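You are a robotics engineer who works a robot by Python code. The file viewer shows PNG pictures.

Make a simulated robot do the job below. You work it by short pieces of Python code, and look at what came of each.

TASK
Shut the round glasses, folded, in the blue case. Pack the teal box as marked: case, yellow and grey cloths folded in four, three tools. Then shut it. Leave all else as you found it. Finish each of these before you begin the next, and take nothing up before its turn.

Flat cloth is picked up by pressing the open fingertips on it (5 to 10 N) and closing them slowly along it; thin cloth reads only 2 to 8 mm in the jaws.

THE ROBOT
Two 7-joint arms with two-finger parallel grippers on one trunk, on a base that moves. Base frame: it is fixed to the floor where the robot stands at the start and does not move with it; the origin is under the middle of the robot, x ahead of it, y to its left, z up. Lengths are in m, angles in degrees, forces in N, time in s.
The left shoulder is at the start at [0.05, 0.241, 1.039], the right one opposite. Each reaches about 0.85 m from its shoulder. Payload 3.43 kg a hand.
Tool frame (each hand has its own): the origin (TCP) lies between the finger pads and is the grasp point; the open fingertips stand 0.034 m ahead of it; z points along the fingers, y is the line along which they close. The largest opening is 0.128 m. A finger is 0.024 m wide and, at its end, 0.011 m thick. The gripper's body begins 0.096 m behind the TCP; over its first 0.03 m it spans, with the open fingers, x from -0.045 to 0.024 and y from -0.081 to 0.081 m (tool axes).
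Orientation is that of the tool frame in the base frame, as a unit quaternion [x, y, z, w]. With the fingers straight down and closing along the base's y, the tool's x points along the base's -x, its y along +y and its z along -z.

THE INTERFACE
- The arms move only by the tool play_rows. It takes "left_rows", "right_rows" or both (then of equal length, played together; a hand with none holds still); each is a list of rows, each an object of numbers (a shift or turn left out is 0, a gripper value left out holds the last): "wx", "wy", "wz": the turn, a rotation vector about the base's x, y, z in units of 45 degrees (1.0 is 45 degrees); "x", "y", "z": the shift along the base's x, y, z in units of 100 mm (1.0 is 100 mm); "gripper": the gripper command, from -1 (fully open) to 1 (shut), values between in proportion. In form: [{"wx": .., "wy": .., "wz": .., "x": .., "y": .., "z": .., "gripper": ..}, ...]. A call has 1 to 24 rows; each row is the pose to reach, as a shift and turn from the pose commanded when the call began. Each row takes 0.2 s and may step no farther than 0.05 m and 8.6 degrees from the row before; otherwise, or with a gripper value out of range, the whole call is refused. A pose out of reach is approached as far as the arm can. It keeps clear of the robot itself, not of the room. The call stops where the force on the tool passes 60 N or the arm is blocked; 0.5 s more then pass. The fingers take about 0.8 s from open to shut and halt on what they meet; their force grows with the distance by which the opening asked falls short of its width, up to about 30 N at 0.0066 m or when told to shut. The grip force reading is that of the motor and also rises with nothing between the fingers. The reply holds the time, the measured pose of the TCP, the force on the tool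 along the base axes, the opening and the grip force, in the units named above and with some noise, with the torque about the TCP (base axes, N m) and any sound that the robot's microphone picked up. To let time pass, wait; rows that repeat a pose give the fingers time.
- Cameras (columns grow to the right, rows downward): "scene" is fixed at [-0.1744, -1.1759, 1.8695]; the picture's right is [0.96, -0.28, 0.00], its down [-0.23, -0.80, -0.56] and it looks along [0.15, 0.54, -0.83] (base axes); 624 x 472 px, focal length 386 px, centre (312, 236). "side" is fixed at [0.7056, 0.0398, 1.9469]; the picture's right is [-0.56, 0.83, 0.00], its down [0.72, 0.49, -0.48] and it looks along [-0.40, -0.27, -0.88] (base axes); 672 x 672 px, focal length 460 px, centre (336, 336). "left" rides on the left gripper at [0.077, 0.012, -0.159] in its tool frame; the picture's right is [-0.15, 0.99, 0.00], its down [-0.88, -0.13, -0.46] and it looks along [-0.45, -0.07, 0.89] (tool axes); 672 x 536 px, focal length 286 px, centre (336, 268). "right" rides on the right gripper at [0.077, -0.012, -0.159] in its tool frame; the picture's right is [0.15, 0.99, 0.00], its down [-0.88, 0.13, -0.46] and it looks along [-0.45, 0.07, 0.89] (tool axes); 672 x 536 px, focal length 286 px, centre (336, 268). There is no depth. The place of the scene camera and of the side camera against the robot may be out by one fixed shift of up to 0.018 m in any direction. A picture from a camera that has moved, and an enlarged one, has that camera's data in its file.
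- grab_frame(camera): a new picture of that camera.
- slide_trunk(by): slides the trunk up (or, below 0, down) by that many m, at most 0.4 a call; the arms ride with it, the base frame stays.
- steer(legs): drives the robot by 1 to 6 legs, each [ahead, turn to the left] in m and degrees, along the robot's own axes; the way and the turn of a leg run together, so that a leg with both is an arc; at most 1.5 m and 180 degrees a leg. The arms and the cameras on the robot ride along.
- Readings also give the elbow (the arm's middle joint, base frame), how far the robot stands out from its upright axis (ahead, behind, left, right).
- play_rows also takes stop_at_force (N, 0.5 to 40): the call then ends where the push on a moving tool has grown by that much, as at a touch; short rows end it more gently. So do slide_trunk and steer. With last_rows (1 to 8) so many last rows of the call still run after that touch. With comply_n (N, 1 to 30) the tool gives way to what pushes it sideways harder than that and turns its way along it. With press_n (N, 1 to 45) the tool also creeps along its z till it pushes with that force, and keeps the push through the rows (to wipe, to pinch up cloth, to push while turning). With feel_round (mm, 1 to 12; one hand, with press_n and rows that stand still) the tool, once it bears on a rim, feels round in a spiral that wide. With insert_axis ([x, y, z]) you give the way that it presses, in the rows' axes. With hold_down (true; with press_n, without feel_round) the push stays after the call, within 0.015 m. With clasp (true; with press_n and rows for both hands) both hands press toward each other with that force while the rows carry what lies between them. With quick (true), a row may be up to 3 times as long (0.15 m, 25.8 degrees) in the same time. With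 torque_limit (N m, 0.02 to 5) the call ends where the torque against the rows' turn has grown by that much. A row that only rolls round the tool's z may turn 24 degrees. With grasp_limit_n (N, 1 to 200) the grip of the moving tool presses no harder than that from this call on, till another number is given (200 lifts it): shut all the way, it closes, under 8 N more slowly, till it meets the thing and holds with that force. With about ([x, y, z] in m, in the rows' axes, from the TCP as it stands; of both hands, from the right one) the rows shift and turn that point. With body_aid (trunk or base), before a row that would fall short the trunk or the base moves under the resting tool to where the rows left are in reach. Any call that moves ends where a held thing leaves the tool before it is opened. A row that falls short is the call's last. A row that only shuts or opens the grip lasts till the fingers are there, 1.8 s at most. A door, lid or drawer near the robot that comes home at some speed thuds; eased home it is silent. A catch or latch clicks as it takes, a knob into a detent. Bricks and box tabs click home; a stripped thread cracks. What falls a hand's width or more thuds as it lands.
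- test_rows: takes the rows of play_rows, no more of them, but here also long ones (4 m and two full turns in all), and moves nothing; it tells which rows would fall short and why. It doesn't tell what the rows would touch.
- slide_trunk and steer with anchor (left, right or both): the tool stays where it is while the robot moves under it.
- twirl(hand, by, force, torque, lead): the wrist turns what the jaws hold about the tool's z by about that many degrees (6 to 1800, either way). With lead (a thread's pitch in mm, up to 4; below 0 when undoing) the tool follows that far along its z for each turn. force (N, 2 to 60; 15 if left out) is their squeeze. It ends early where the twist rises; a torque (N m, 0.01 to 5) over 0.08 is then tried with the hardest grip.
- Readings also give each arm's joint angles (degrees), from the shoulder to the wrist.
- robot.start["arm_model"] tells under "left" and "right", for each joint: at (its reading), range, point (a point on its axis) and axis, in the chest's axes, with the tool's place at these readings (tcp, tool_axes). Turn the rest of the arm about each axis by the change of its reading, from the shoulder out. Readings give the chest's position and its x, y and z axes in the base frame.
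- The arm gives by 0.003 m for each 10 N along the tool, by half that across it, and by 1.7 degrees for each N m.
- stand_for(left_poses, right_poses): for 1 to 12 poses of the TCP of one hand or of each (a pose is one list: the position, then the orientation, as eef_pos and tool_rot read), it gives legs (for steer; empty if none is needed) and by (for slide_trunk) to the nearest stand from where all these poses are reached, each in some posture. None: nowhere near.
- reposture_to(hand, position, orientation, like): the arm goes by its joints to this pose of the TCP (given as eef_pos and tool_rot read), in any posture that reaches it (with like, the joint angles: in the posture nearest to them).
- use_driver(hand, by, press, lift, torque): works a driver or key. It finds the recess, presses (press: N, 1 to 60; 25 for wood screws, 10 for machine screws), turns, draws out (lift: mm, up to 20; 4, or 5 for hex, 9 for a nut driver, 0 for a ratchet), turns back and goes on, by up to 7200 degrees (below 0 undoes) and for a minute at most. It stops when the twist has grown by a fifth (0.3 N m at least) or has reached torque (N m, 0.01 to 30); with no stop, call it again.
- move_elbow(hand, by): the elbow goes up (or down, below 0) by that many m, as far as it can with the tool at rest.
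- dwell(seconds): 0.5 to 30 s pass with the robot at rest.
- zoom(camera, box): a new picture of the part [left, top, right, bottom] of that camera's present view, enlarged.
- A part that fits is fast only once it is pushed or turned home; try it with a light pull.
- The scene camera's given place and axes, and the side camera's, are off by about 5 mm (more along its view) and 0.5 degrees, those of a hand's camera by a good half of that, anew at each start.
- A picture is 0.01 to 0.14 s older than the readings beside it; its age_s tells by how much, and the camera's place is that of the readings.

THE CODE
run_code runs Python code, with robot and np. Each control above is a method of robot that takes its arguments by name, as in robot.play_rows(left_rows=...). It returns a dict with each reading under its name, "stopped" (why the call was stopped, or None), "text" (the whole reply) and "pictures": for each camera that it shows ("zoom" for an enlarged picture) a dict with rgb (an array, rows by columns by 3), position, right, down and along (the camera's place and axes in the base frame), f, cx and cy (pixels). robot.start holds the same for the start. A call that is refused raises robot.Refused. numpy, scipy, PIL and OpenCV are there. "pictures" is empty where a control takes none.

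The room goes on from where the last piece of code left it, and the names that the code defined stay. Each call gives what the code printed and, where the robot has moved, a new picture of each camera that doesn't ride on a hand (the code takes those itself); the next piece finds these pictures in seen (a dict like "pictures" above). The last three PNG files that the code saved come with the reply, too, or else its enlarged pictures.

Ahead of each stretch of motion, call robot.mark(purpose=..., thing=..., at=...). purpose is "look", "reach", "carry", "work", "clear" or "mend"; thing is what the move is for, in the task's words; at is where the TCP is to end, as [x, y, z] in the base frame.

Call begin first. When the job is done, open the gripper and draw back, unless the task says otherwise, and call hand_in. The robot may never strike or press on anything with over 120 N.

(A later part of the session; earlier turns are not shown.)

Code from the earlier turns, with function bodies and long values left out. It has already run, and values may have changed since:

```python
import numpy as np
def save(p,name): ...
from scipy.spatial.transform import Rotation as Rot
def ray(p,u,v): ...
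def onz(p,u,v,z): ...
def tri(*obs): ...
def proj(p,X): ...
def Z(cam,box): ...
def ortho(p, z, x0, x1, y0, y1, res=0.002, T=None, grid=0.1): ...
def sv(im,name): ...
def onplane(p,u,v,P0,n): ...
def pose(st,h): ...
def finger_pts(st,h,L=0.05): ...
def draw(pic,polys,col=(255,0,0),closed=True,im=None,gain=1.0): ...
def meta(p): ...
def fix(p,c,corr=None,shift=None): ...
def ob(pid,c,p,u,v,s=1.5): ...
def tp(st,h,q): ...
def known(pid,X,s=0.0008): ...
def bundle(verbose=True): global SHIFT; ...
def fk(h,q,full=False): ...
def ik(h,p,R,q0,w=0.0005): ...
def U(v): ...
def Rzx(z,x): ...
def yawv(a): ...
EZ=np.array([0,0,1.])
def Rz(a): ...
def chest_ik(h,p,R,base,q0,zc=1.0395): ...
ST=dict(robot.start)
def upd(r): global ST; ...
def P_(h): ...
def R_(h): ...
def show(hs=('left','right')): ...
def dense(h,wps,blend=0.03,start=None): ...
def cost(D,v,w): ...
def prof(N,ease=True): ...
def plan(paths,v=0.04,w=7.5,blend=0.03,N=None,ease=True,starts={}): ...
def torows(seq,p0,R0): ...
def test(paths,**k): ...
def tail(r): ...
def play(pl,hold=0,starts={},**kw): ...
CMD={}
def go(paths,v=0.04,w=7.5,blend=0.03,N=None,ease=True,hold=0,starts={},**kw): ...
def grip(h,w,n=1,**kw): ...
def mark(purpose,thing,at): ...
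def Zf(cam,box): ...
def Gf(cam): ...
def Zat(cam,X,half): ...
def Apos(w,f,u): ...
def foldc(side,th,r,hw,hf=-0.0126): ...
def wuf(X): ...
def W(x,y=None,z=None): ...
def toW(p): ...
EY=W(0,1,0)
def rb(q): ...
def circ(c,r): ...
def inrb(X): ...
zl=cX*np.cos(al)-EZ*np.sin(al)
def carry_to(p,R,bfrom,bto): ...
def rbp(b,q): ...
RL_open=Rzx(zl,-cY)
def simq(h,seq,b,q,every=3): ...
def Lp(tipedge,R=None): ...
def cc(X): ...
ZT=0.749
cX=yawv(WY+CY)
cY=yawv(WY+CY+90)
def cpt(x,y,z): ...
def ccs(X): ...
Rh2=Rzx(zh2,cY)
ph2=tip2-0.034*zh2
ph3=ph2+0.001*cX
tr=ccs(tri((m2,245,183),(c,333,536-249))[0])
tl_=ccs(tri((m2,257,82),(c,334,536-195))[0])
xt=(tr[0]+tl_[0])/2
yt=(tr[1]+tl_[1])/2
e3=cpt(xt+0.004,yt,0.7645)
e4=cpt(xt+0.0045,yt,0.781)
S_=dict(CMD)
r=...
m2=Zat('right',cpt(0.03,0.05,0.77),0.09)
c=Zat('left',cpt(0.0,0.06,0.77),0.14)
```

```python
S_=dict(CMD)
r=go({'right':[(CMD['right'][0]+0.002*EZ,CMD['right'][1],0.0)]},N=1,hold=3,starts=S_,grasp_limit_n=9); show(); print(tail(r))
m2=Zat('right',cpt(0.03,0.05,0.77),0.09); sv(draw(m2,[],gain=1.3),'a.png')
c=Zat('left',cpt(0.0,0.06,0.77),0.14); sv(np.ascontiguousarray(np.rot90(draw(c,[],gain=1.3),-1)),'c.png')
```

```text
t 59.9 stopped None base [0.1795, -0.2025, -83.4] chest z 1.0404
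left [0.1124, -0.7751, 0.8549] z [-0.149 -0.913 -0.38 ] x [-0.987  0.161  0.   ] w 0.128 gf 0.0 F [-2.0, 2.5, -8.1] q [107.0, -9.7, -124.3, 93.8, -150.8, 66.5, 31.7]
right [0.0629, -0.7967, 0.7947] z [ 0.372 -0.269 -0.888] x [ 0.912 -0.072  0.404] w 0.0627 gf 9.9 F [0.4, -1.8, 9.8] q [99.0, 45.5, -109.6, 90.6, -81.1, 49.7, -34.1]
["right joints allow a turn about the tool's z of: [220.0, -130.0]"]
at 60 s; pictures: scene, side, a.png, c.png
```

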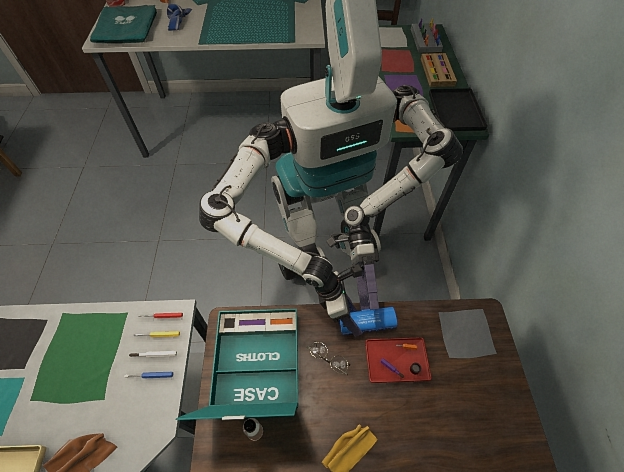

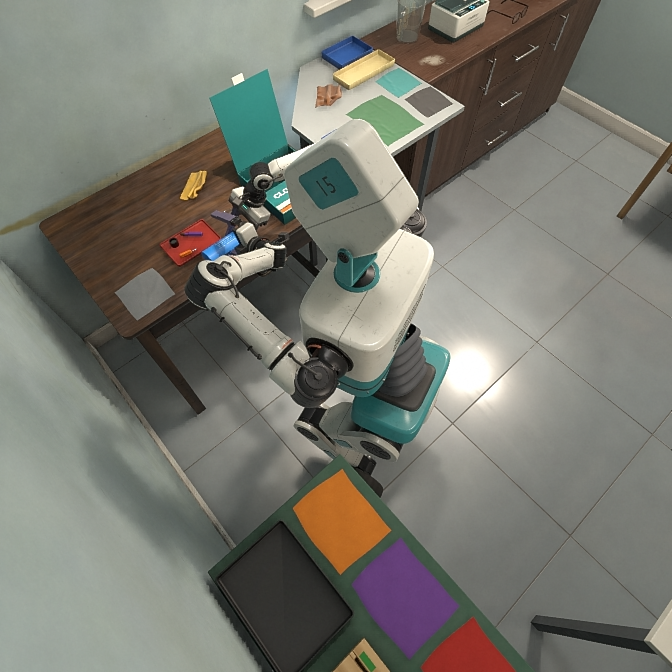

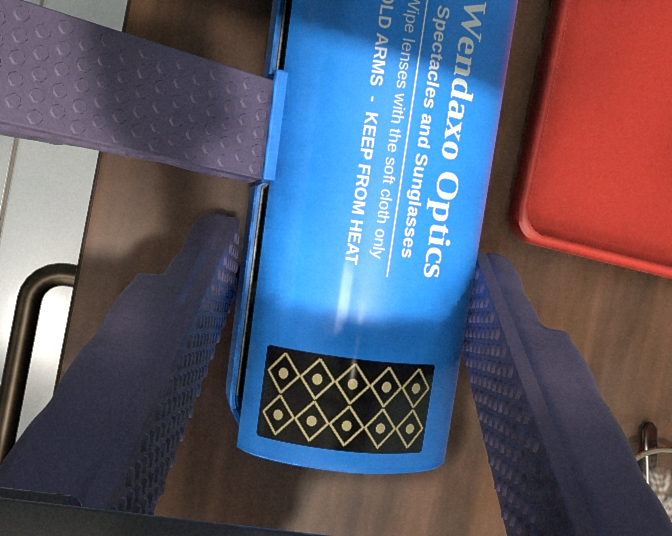

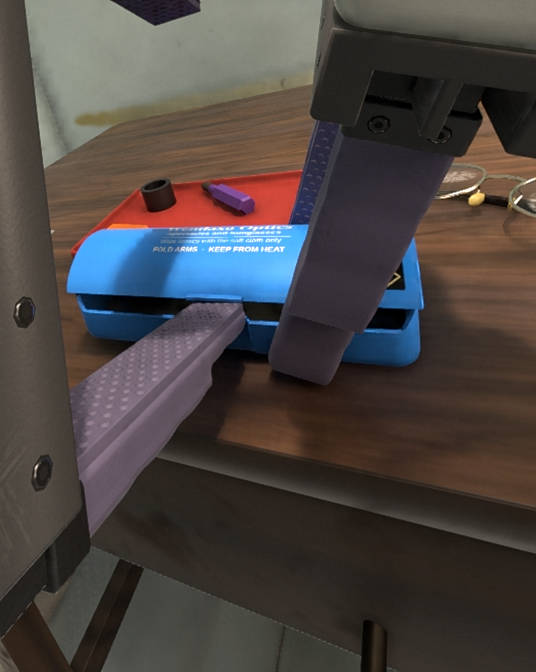

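```python
def Lw(edge,w,R=None):
    R=RL_open if R is None else R
    return edge-R.apply([0,w/2,0.034])
print('left edge',ccs(tp(ST,'left',[0,.064,.034])))
hx,hz=0.0655,0.773
def Ed(phi,d,y=0.083): a=np.radians(phi); return cpt(hx-0.058*np.cos(a),y,hz+0.058*np.sin(a))+d*zl
wps=[(Lw(Ed(17,0.001,0.081),0.114),RL_open,0.114),(Lw(Ed(22,0.008),0.100),None,0.100),(Lw(Ed(30,0.010,0.086),0.085),None,0.085)]
for p,_,w_ in wps: print(ccs(p+RL_open.apply([0,w_/2,0.034])),ccs(p))
S_=dict(CMD)
mark('work','blue case',wps[-1][0])
r=go({'left':wps},N=8,hold=1,blend=0.003,starts=S_); show(); print(tail(r))
m2=Zat('right',cpt(0.03,0.05,0.77),0.09); sv(draw(m2,[],gain=1.3),'a.png')
c=Zat('left',cpt(0.0,0.06,0.79),0.14); sv(np.ascontiguousarray(np.rot90(draw(c,[],gain=1.3),-1)),'c.png')
```

```text
left edge [0.006  0.0814 0.7828]
[0.011  0.081  0.7896] [0.0008 0.0809 0.8552]
[0.0191 0.0831 0.7917] [0.0063 0.083  0.8508]
[0.0245 0.0861 0.7983] [0.0089 0.086  0.8504]
t 63.9 stopped None base [0.1795, -0.2025, -83.4] chest z 1.0405
left [0.1154, -0.7856, 0.8494] z [-0.152 -0.912 -0.381] x [-0.987  0.164  0.001] w 0.0848 gf 2.4 F [-1.2, 3.7, -7.6] q [105.9, -9.3, -124.9, 91.9, -151.7, 64.6, 31.3]
right [0.0618, -0.7981, 0.7949] z [ 0.374 -0.273 -0.886] x [ 0.909 -0.08   0.409] w 0.0688 gf 11.9 F [-1.0, -5.8, 10.2] q [98.9, 45.7, -109.5, 90.6, -81.2, 49.4, -33.6]
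["left joints allow a turn about the tool's z of: [30.0, -160.0]"]
at 64 s; pictures: scene, side, a.png, c.png
```

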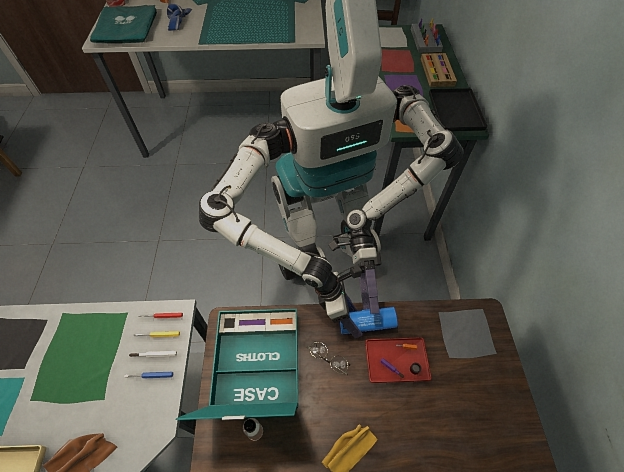

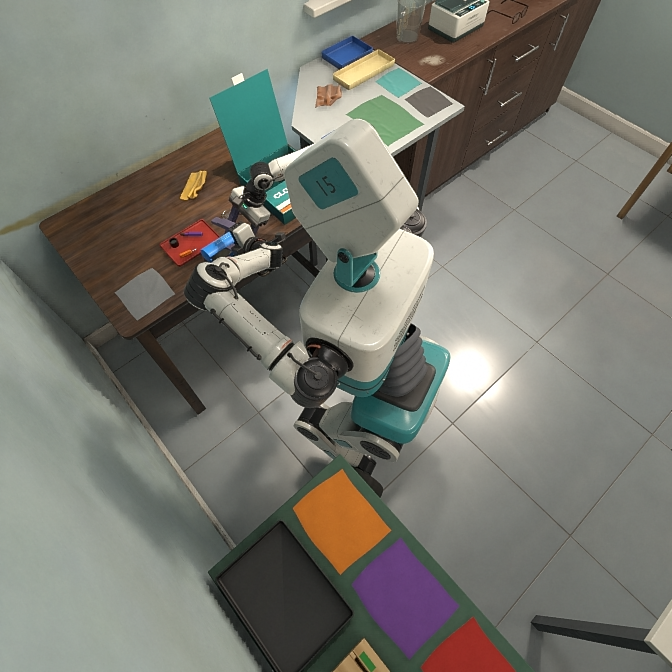

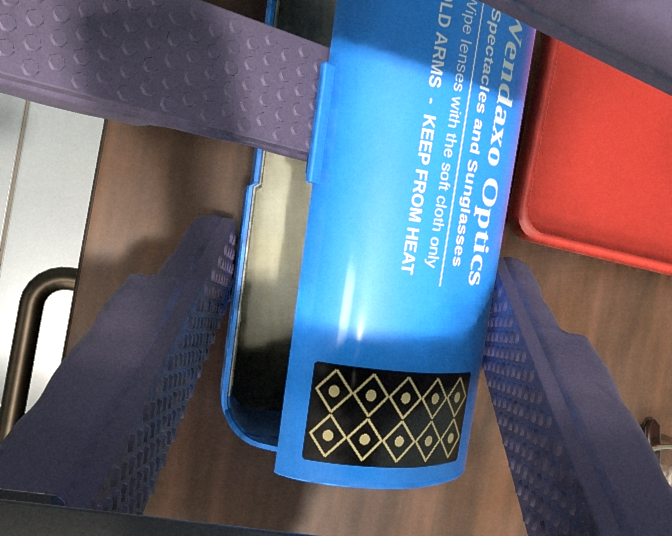

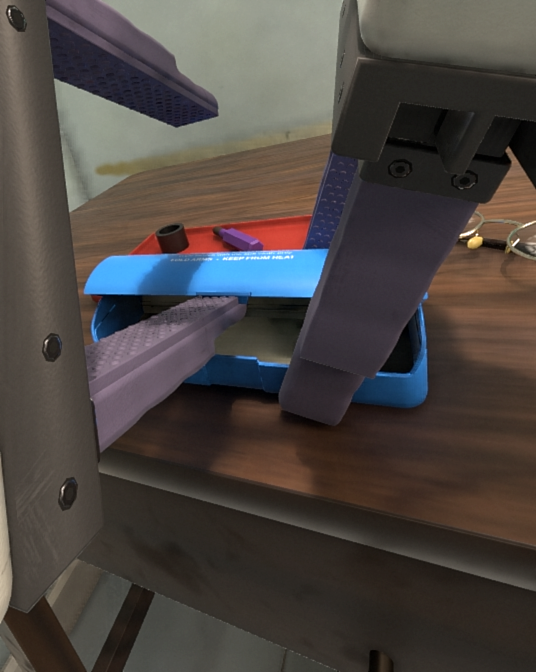

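```python
hx,hz=0.064,0.772
wps=[(Lw(Ed(40,0.010,0.086),0.068),RL_open,0.068),(Lw(Ed(52,0.010,0.086),0.050),None,0.050)]
S_=dict(CMD)
mark('work','blue case',wps[-1][0])
r=go({'right':[(CMD['right'][0]+0.0015*EZ,CMD['right'][1],0.0)]},N=1,hold=1,starts=S_,grasp_limit_n=5); show(['right'])
r=go({'left':wps},N=7,hold=1,blend=0.003,starts=S_); show(); print(tail(r))
m2=Zat('right',cpt(0.03,0.05,0.77),0.10); sv(draw(m2,[],gain=1.3),'a.png')
c=Zat('left',cpt(0.02,0.06,0.79),0.14); sv(np.ascontiguousarray(np.rot90(draw(c,[],gain=1.3),-1)),'c.png')
```

```text
t 64.6 stopped None base [0.1795, -0.2025, -83.5] chest z 1.0405
right [0.0622, -0.7977, 0.7949] z [ 0.374 -0.269 -0.888] x [ 0.911 -0.076  0.406] w 0.0694 gf 6.3 F [-0.8, -3.4, 6.8] q [98.8, 45.6, -109.3, 90.3, -80.8, 49.7, -34.2]
t 67.8 stopped None base [0.1795, -0.2025, -83.4] chest z 1.0405
left [0.1141, -0.7918, 0.8492] z [-0.156 -0.912 -0.38 ] x [-0.986  0.167  0.003] w 0.0499 gf 1.5 F [-1.3, 4.0, -4.5] q [105.5, -9.3, -125.0, 90.4, -151.9, 63.5, 30.7]
right [0.0623, -0.7978, 0.7957] z [ 0.371 -0.273 -0.888] x [ 0.911 -0.077  0.405] w 0.0758 gf 7.2 F [-1.3, -3.8, 9.3] q [98.9, 45.5, -109.3, 90.4, -81.1, 49.9, -34.0]
["left joints allow a turn about the tool's z of: [30.0, -160.0]"]
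at 68 s; pictures: scene, side, a.png, c.png
```

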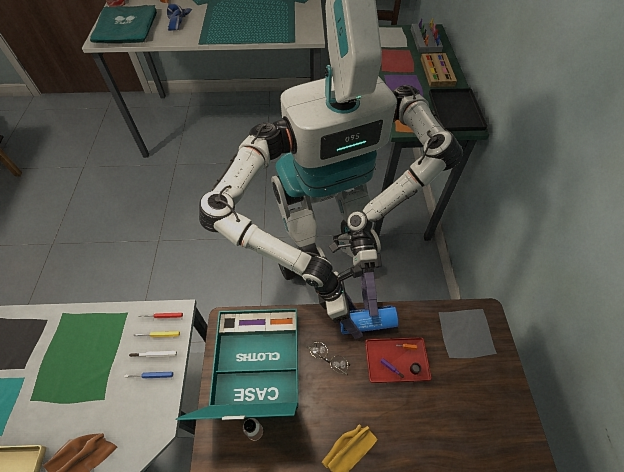

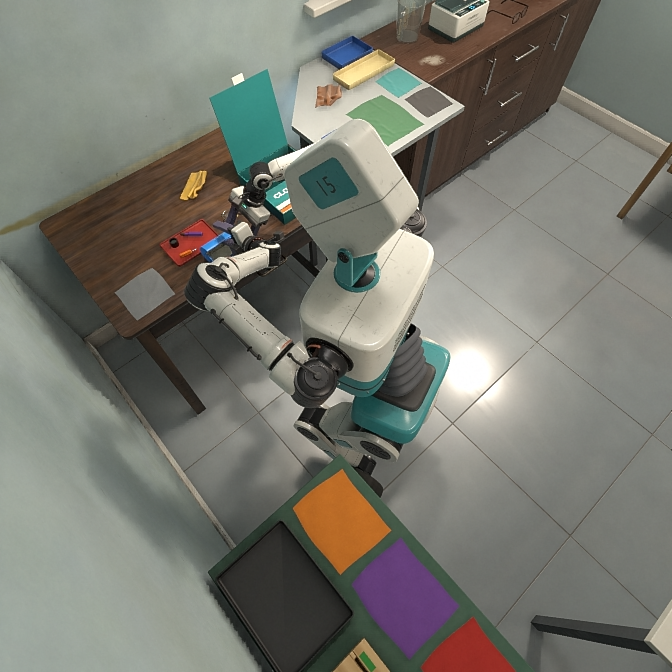

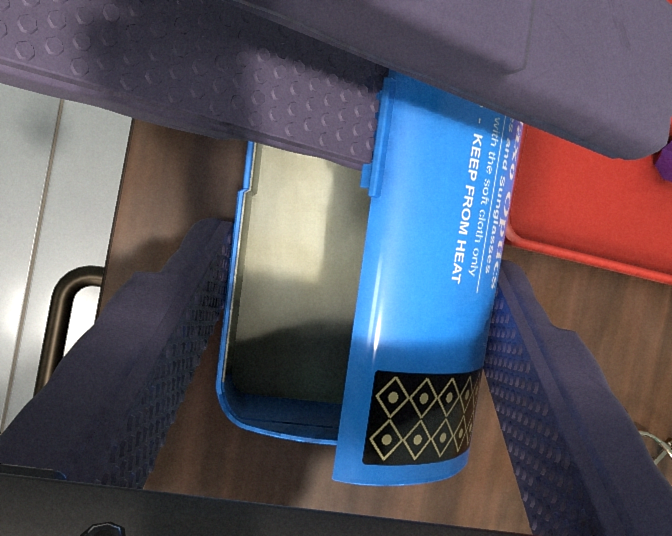

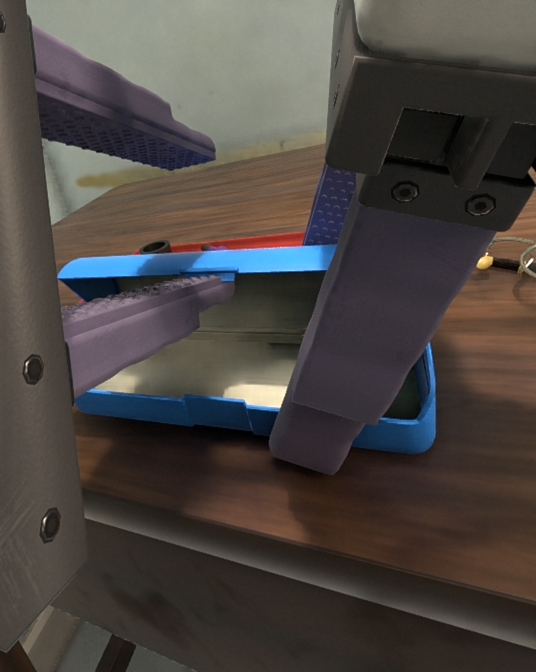

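```python
wps=[(Lw(Ed(60,0.008,0.086),0.050),RL_open,0.050),(Lw(Ed(68,0.006,0.086),0.050),None,0.050)]
S_=dict(CMD)
r=go({'left':wps},N=5,hold=1,blend=0.003,starts=S_); show(); print(tail(r))
m2=Zat('right',cpt(0.03,0.05,0.77),0.10); sv(draw(m2,[],gain=1.3),'a.png')
c=Zat('left',cpt(0.02,0.06,0.79),0.14); sv(np.ascontiguousarray(np.rot90(draw(c,[],gain=1.3),-1)),'c.png')
```

```text
t 69.2 stopped None base [0.1795, -0.2026, -83.4] chest z 1.0404
left [0.1118, -0.8014, 0.8586] z [-0.156 -0.911 -0.381] x [-0.986  0.168  0.003] w 0.0502 gf 1.5 F [-2.4, 6.0, -5.9] q [106.8, -9.8, -125.0, 88.5, -150.1, 61.2, 29.7]
right [0.062, -0.7988, 0.7962] z [ 0.369 -0.275 -0.888] x [ 0.912 -0.079  0.403] w 0.0803 gf 6.8 F [-1.7, -7.0, 8.7] q [99.0, 45.5, -109.3, 90.4, -81.3, 49.9, -33.7]
["left joints allow a turn about the tool's z of: [30.0, -160.0]"]
at 69 s; pictures: scene, side, a.png, c.png
```

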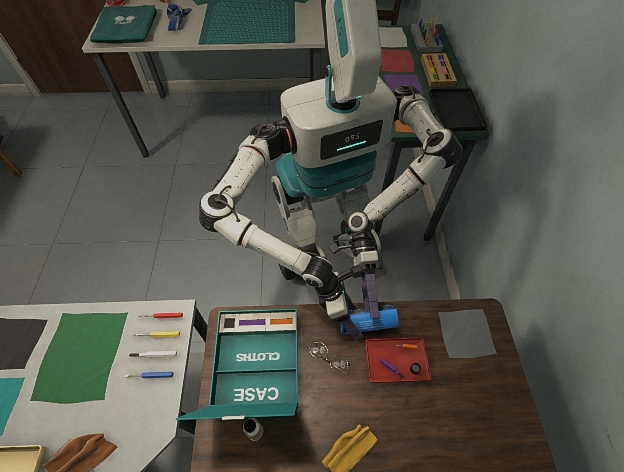

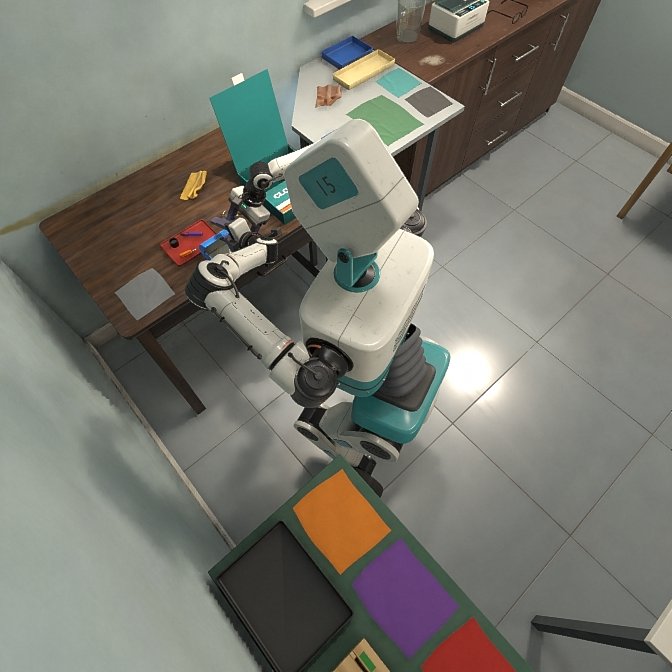

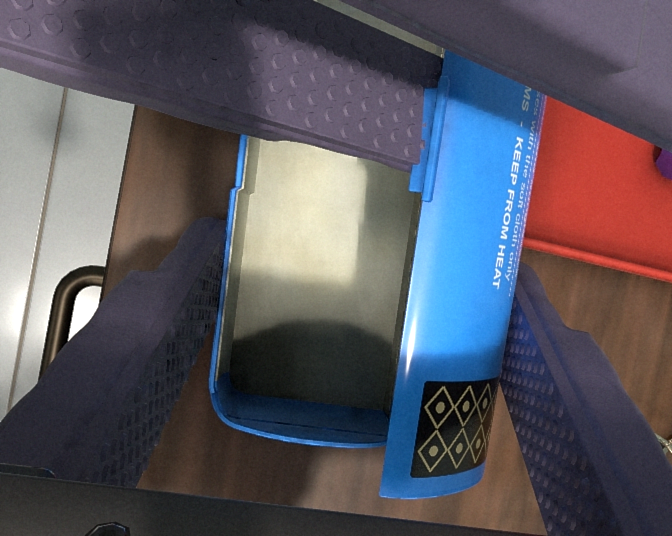

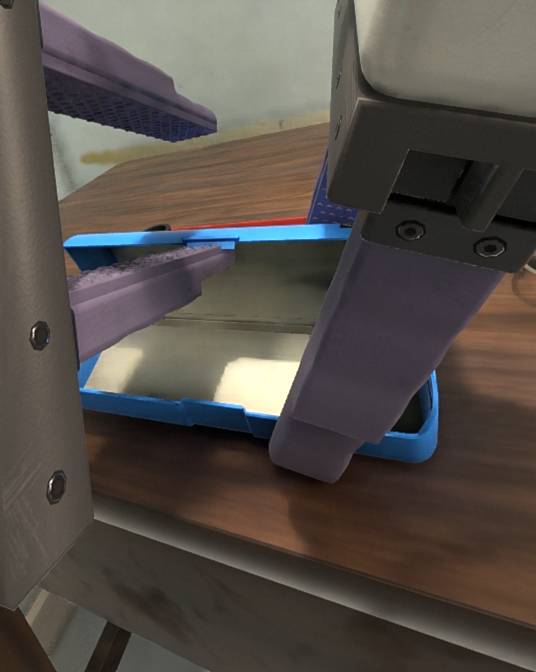

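```python
S_=dict(CMD)
mark('clear','blue case',CMD['right'][0]+0.008*EZ)
r=go({'right':[(CMD['right'][0]+0.008*EZ+0.004*cX,CMD['right'][1],0.112)],'left':[(CMD['left'][0]-0.004*EZ,CMD['left'][1],0.05)]},N=1,hold=2,starts=S_); show(); print(tail(r))
m2=Zat('right',cpt(0.03,0.05,0.77),0.12); sv(draw(m2,[],gain=1.3),'a.png')
c=Zat('left',cpt(0.02,0.06,0.79),0.14); sv(np.ascontiguousarray(np.rot90(draw(c,[],gain=1.3),-1)),'c.png')
```

```text
>> None ["left joints allow a turn about the tool's z of: [30.0, -160.0]", "right joints allow a turn about the tool's z of: [220.0, -130.0]"]
t 69.9 stopped None base [0.1796, -0.2025, -83.4] chest z 1.0403
left [0.1121, -0.8024, 0.8556] z [-0.155 -0.913 -0.377] x [-0.986  0.166  0.004] w 0.0496 gf 0.4 F [-2.1, 0.4, -2.9] q [106.3, -10.0, -125.3, 88.2, -150.8, 61.5, 30.1]
right [0.0615, -0.7985, 0.7992] z [ 0.374 -0.262 -0.889] x [ 0.911 -0.075  0.405] w 0.112 gf 0.0 F [0.0, -0.5, 1.6] q [99.0, 45.5, -108.7, 89.7, -80.0, 50.9, -35.2]
["left joints allow a turn about the tool's z of: [30.0, -160.0]", "right joints allow a turn about the tool's z of: [220.0, -130.0]"]
at 70 s; pictures: scene, side, a.png, c.png
```

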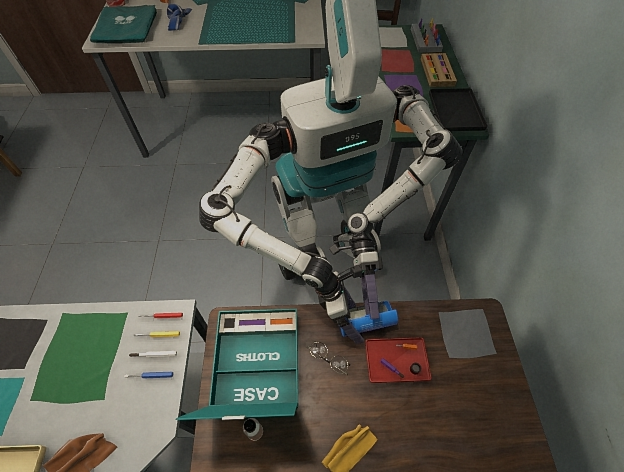

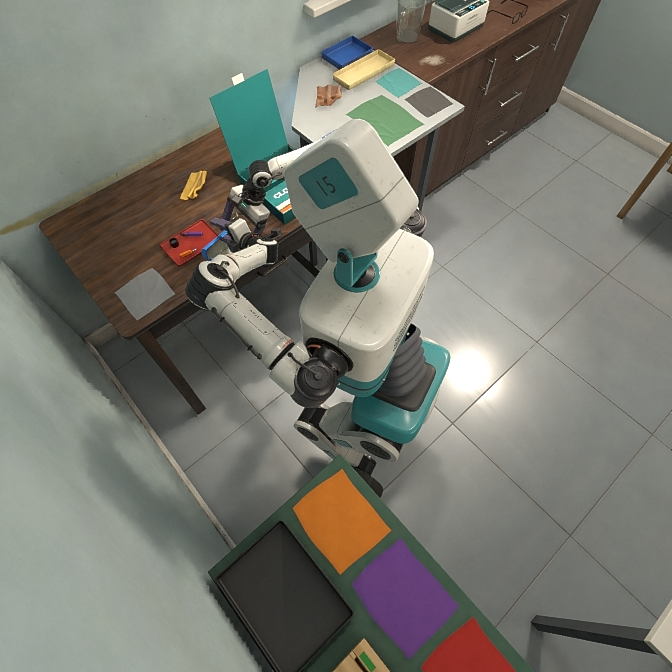

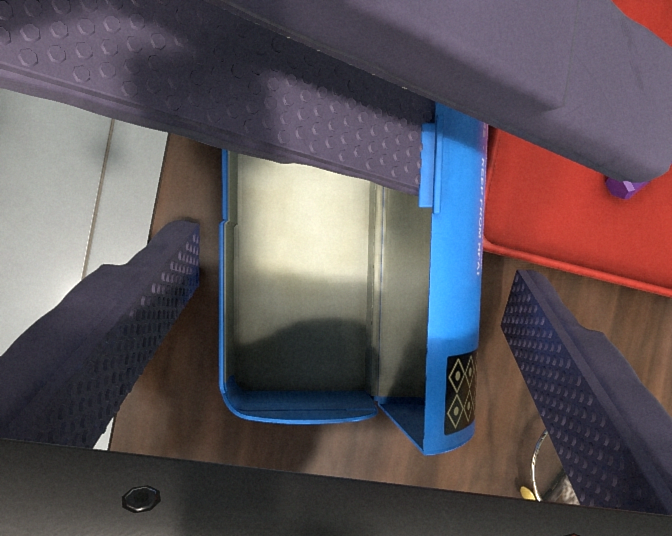

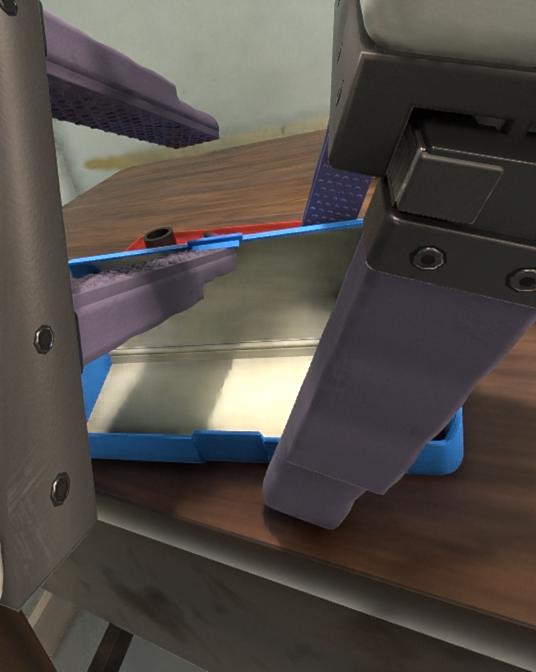

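```python
m2=Zat('right',cpt(0.03,0.05,0.77),0.12); sv(draw(m2,[],gain=1.3),'a.png')
s=Zat('scene',cpt(0.04,0.08,0.78),0.12); sv(draw(s,[],gain=1.3),'b.png')
d=Zat('side',cpt(0.04,0.08,0.78),0.12); sv(draw(d,[],gain=1.3),'c.png')
print([ccs(onz(m2,*uv,0.769)) for uv in [(220,385),(378,403),(381,185),(222,155)]])
print('left edge',ccs(tp(ST,'left',[0,.025,.034])))
print('tab',ccs(tri((m2,436,211),(c,234,536-241))[0]))
```

```text
[array([-0.0048,  0.0044,  0.769 ]), array([0.053 , 0.0028, 0.769 ]), array([0.0427, 0.0822, 0.769 ]), array([-0.0136,  0.0818,  0.769 ])]
left edge [0.0479 0.0859 0.8196]
tab [0.0418 0.0669 0.8276]
at 70 s; pictures: a.png, b.png, c.png
```

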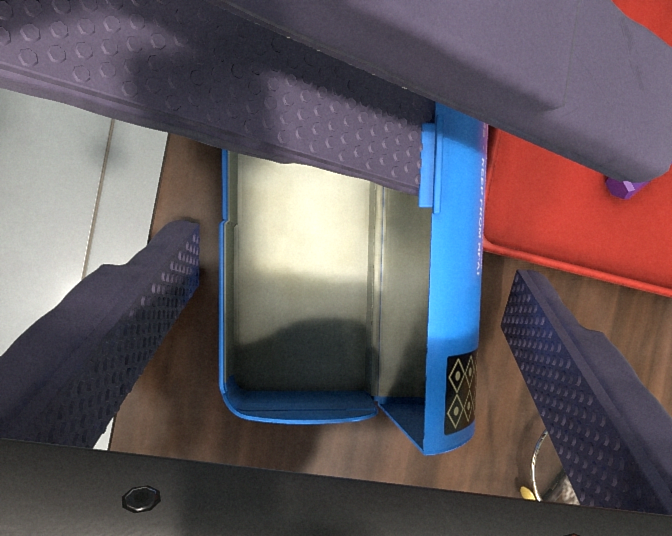

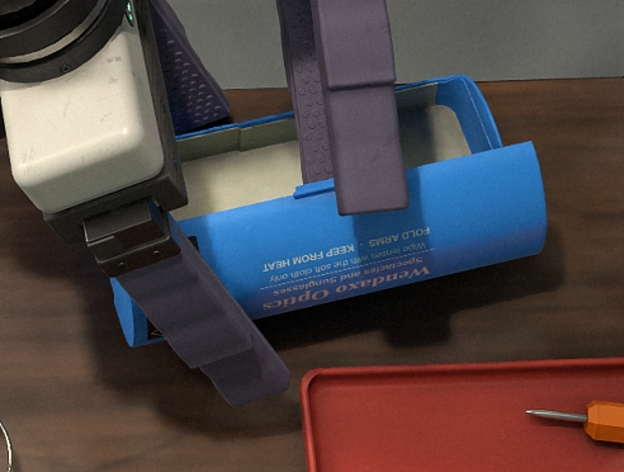

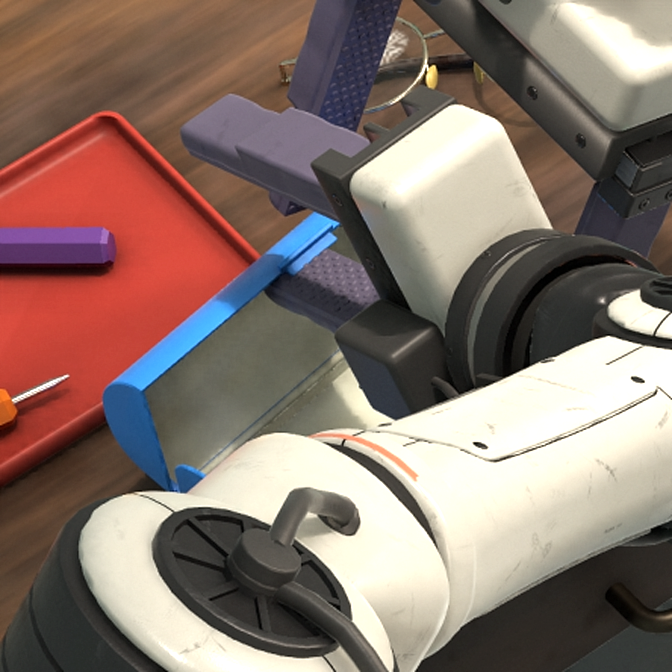

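```python
p=P_('left'); 
mark('work','blue case',p+0.016*cX)
r=go({'left':[(p+0.016*cX-0.002*EZ,RL_open)]},v=0.005); show(['left']); print(tail(r))
m2=Zat('right',cpt(0.03,0.05,0.77),0.12); sv(draw(m2,[],gain=1.3),'a.png')
d=Zat('side',cpt(0.04,0.08,0.78),0.12); sv(draw(d,[],gain=1.3),'b.png')
c=Zat('left',cpt(0.02,0.06,0.79),0.14); sv(np.ascontiguousarray(np.rot90(draw(c,[],gain=1.3),-1)),'c.png')
```

```text
t 71.4 stopped None base [0.1795, -0.2025, -83.4] chest z 1.0404
left [0.1097, -0.8183, 0.8534] z [-0.155 -0.913 -0.377] x [-0.986  0.166  0.004] w 0.0496 gf 0.7 F [-1.5, 0.5, -3.5] q [105.0, -10.6, -125.6, 83.9, -150.6, 58.8, 28.5]
["left joints allow a turn about the tool's z of: [30.0, -160.0]"]
at 71 s; pictures: scene, side, a.png, b.png, c.png
```

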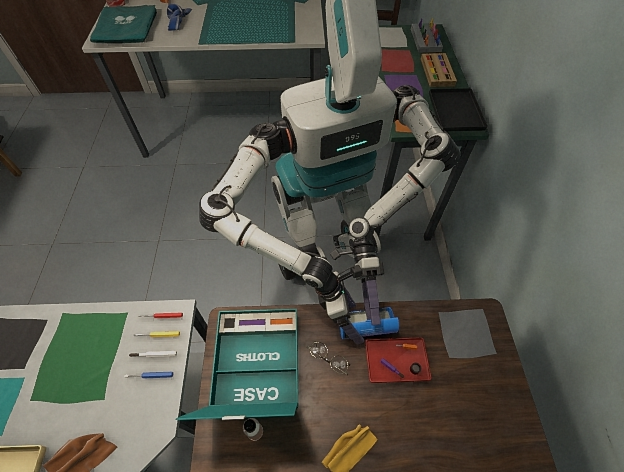

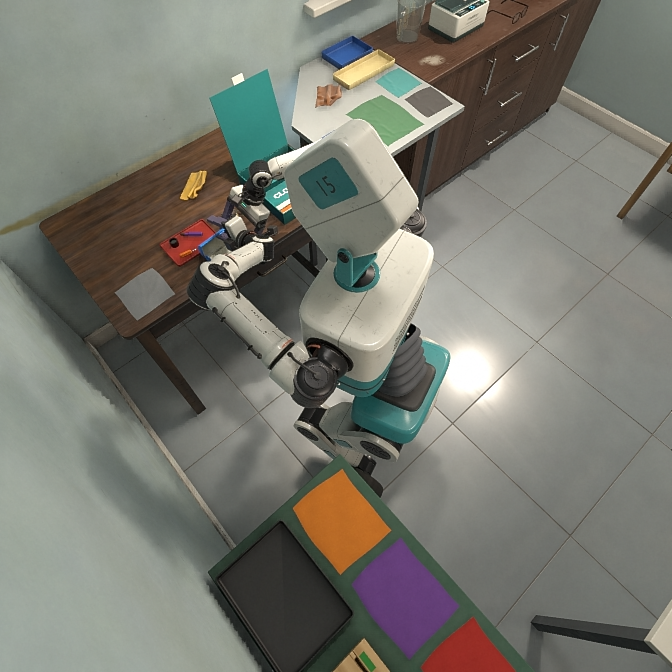

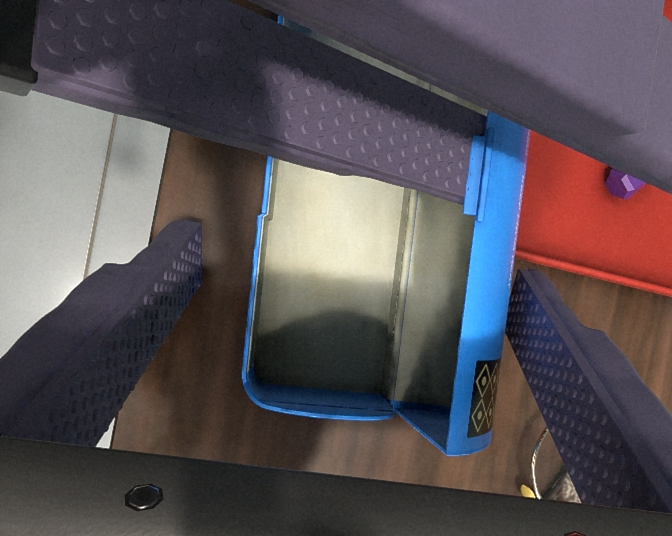

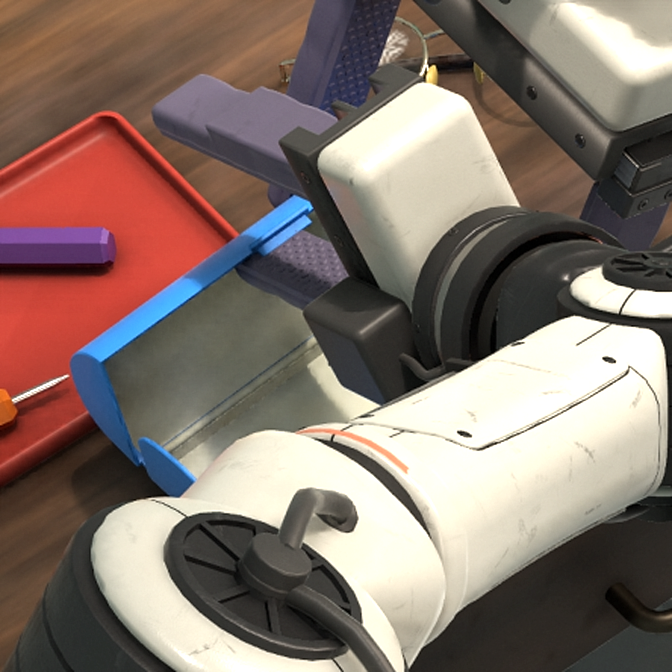

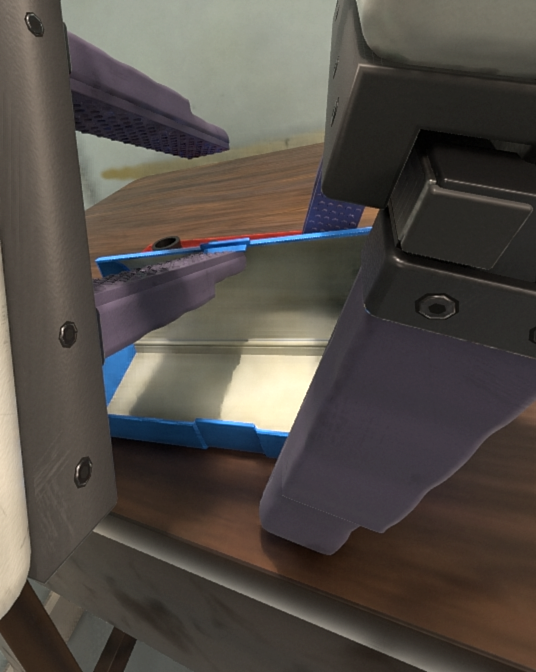

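```python
p=P_('left')
mark('clear','blue case',p-0.012*zl)
r=go({'left':[(p-0.012*zl-0.004*EZ,RL_open)]},v=0.008); show(['left'])
m2=Zat('right',cpt(0.03,0.05,0.77),0.12); sv(draw(m2,[],gain=1.3),'a.png')
d=Zat('side',cpt(0.04,0.08,0.78),0.12); sv(draw(d,[],gain=1.3),'b.png')
s=Zat('scene',cpt(0.06,0.04,0.78),0.15); sv(draw(s,[],gain=1.3),'c.png')
```

```text
t 72.1 stopped None base [0.1795, -0.2025, -83.4] chest z 1.0404
left [0.1115, -0.8071, 0.8539] z [-0.153 -0.914 -0.375] x [-0.986  0.167 -0.005] w 0.0496 gf 0.3 F [-1.6, 0.4, -3.2] q [105.7, -10.2, -125.4, 86.8, -150.8, 60.9, 29.1]
at 72 s; pictures: scene, side, a.png, b.png, c.png
```

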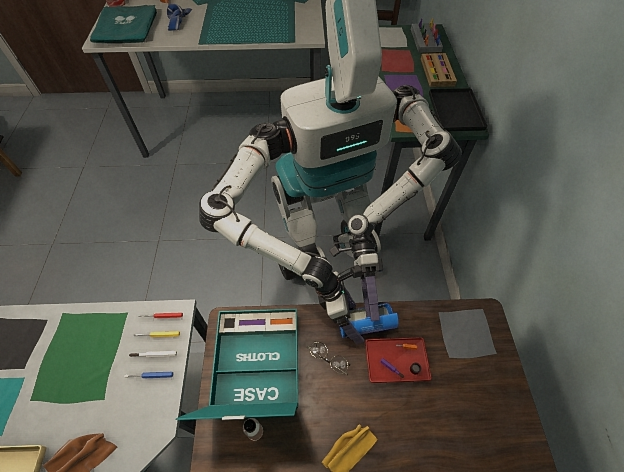

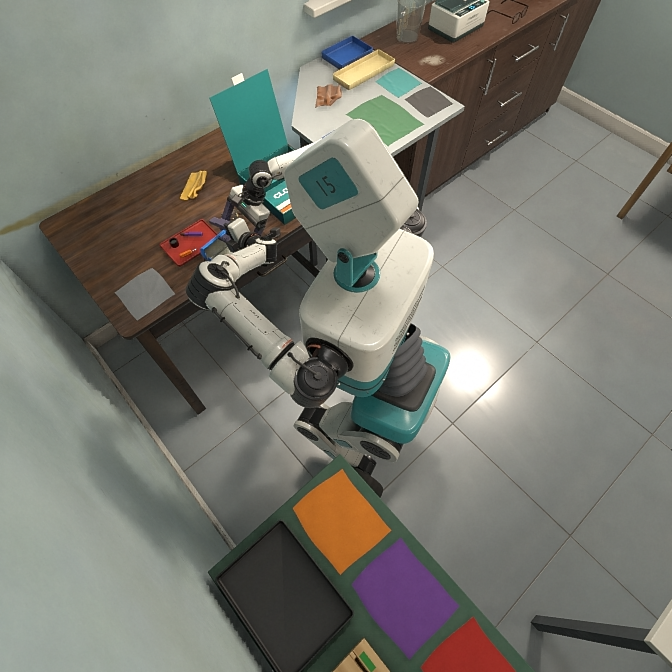

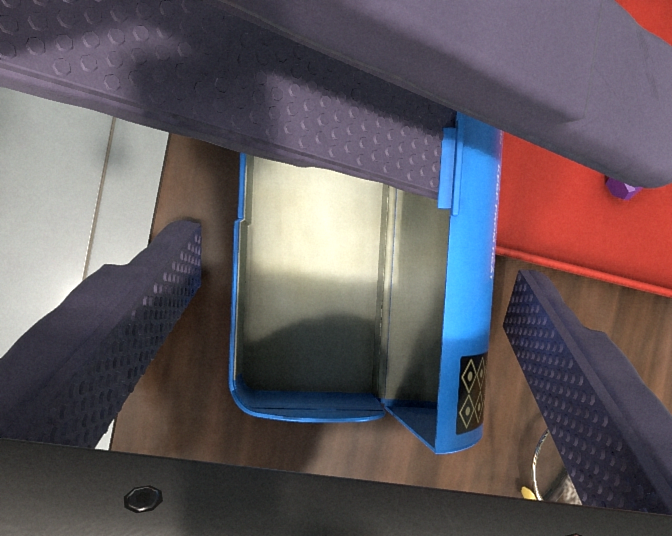

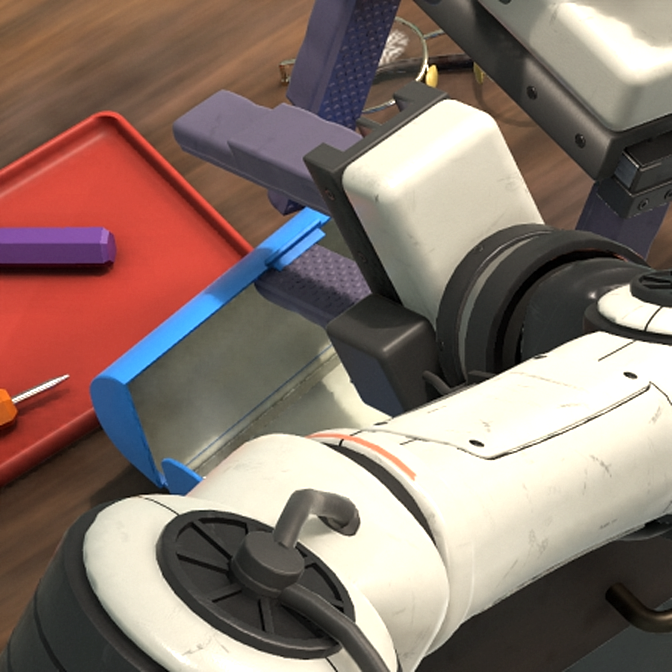

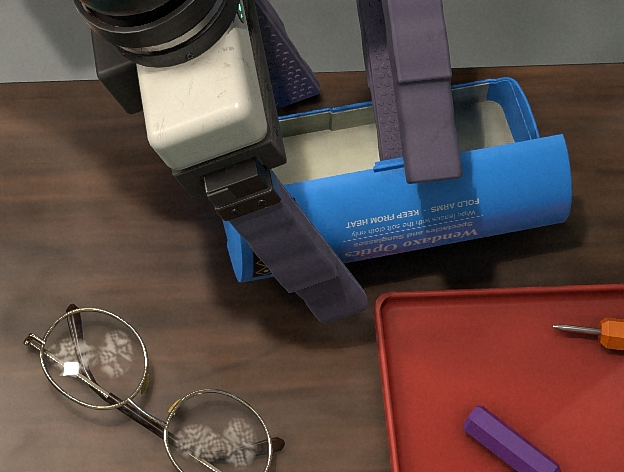

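```python
p=P_('left')
r=go({'left':[(p-0.009*EZ-0.002*cX,RL_open)]},v=0.005); show(['left'])
m2=Zat('right',cpt(0.03,0.05,0.77),0.12); sv(draw(m2,[],gain=1.3),'a.png')
d=Zat('side',cpt(0.04,0.08,0.78),0.12); sv(draw(d,[],gain=1.3),'b.png')
c=Zat('left',cpt(0.02,0.06,0.79),0.14); sv(np.ascontiguousarray(np.rot90(draw(c,[],gain=1.3),-1)),'c.png')
```

```text
t 73.0 stopped None base [0.1795, -0.2025, -83.4] chest z 1.0404
left [0.1116, -0.8049, 0.8443] z [-0.162 -0.915 -0.368] x [-0.984  0.176 -0.004] w 0.0496 gf 0.0 F [-2.7, 0.7, -2.4] q [104.4, -10.3, -126.2, 87.1, -153.2, 61.5, 30.6]
at 73 s; pictures: scene, side, a.png, b.png, c.png
```

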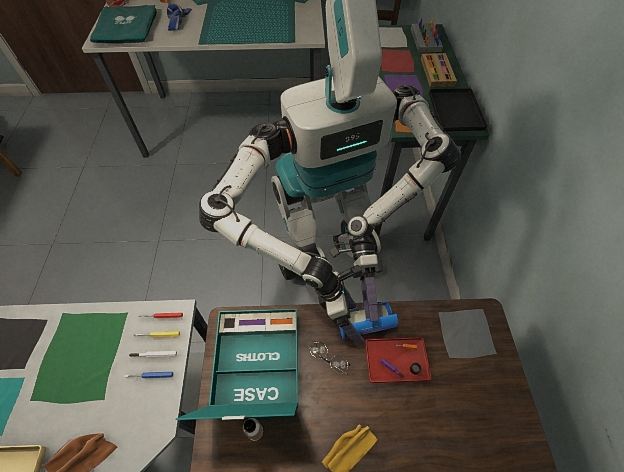

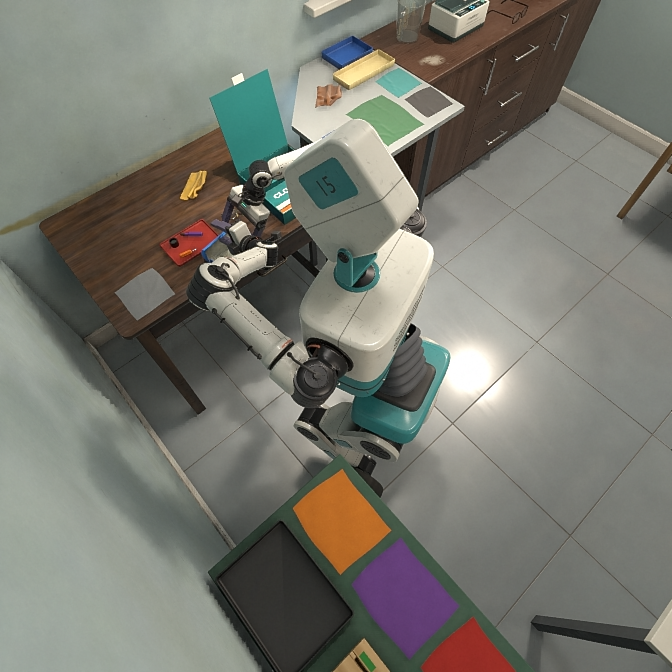

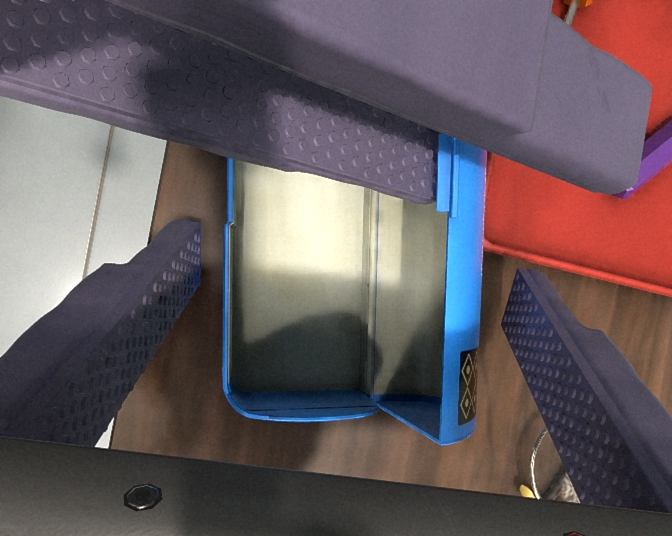

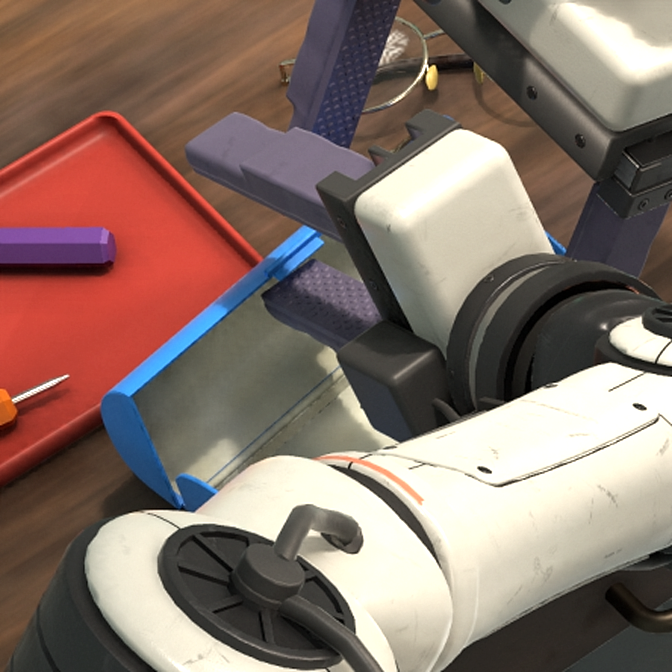

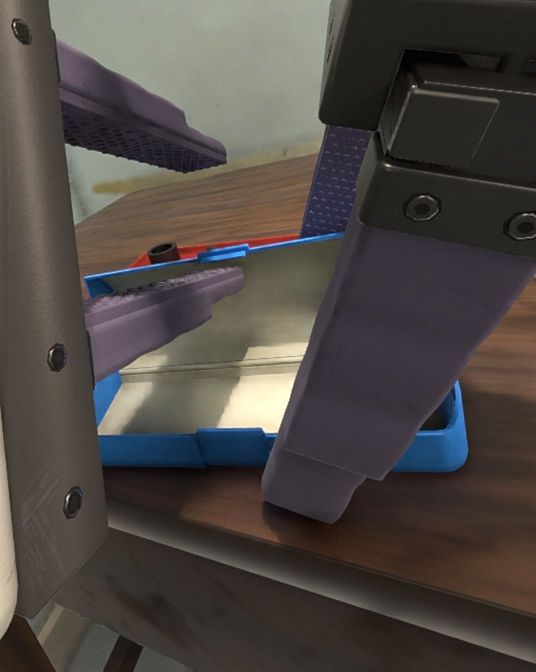

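```python
zg=ZT+0.013
c1=onz(s,94,357,zg); c2=onz(s,216,440,zg); print(toW(c1),toW(c2)); gw=U(c2-c1); gu_=np.cross(gw,EZ); print('long',np.degrees(np.arctan2(*toW(gw)[1::-1])),'top',toW(gu_))
Rg=Rzx(-EZ,-gu_); pg=c1-0.010*gu_; pg[2]=ZT+0.034+0.035
pL=P_('left'); pR,RR=pose(ST,'right')
RLv=Rzx(-EZ,-EY); pLpark=W(0.62,0.52,0.96)
paths={'left':[(pL-0.055*cX+0.008*EZ,RL_open),(W(0.62,0.40,0.92),Rot.from_rotvec((RLv*RL_open.inv()).as_rotvec()*0.5)*RL_open),(pLpark,RLv,0.03)],
 'right':[(pR-0.075*cY+0.03*EZ,RR,0.112),(pg+0.05*EZ,Rg,0.064),(pg,)]}
test(paths,blend=0.025)
mark('reach','round glasses',pg)
go(paths,v=0.03,blend=0.025); show()
m2=Zat('right',c1+0.03*gw,0.10); sv(draw(m2,finger_pts(ST,'right'),gain=1.3),'a.png')
s=Zat('scene',cpt(0.06,0.04,0.78),0.15); sv(draw(s,[],gain=1.3),'b.png')
d=Zat('side',cpt(0.05,0.05,0.78),0.14); sv(draw(d,[],gain=1.3),'c.png')
```

```text
[0.8375 0.1526 0.762 ] [0.8783 0.2076 0.762 ]
long 53.39758708439308 top [ 0.8028 -0.5963  0.    ]
test 11 rows: every row is in reach
>> None ["left joints allow a turn about the tool's z of: [110.0, -250.0]", "right joints allow a turn about the tool's z of: [280.0, -70.0]"]
t 75.9 stopped None base [0.1796, -0.2025, -83.4] chest z 1.0409
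left [0.3552, -0.7274, 0.96] z [-0.001  0.006 -1.   ] x [-0.971  0.238  0.003] w 0.0301 gf 0.0 F [-0.8, -0.3, -0.4] q [118.6, 17.1, -110.5, 66.5, -60.4, 91.5, -65.3]
right [-0.0466, -0.8429, 0.8175] z [-0.002 -0.001 -1.   ] x [ 0.774  0.633 -0.002] w 0.0781 gf 0.1 F [-2.2, -0.3, 1.2] q [99.4, 30.2, -108.9, 52.4, -75.0, 84.0, -102.8]
at 76 s; pictures: scene, side, a.png, b.png, c.png
```

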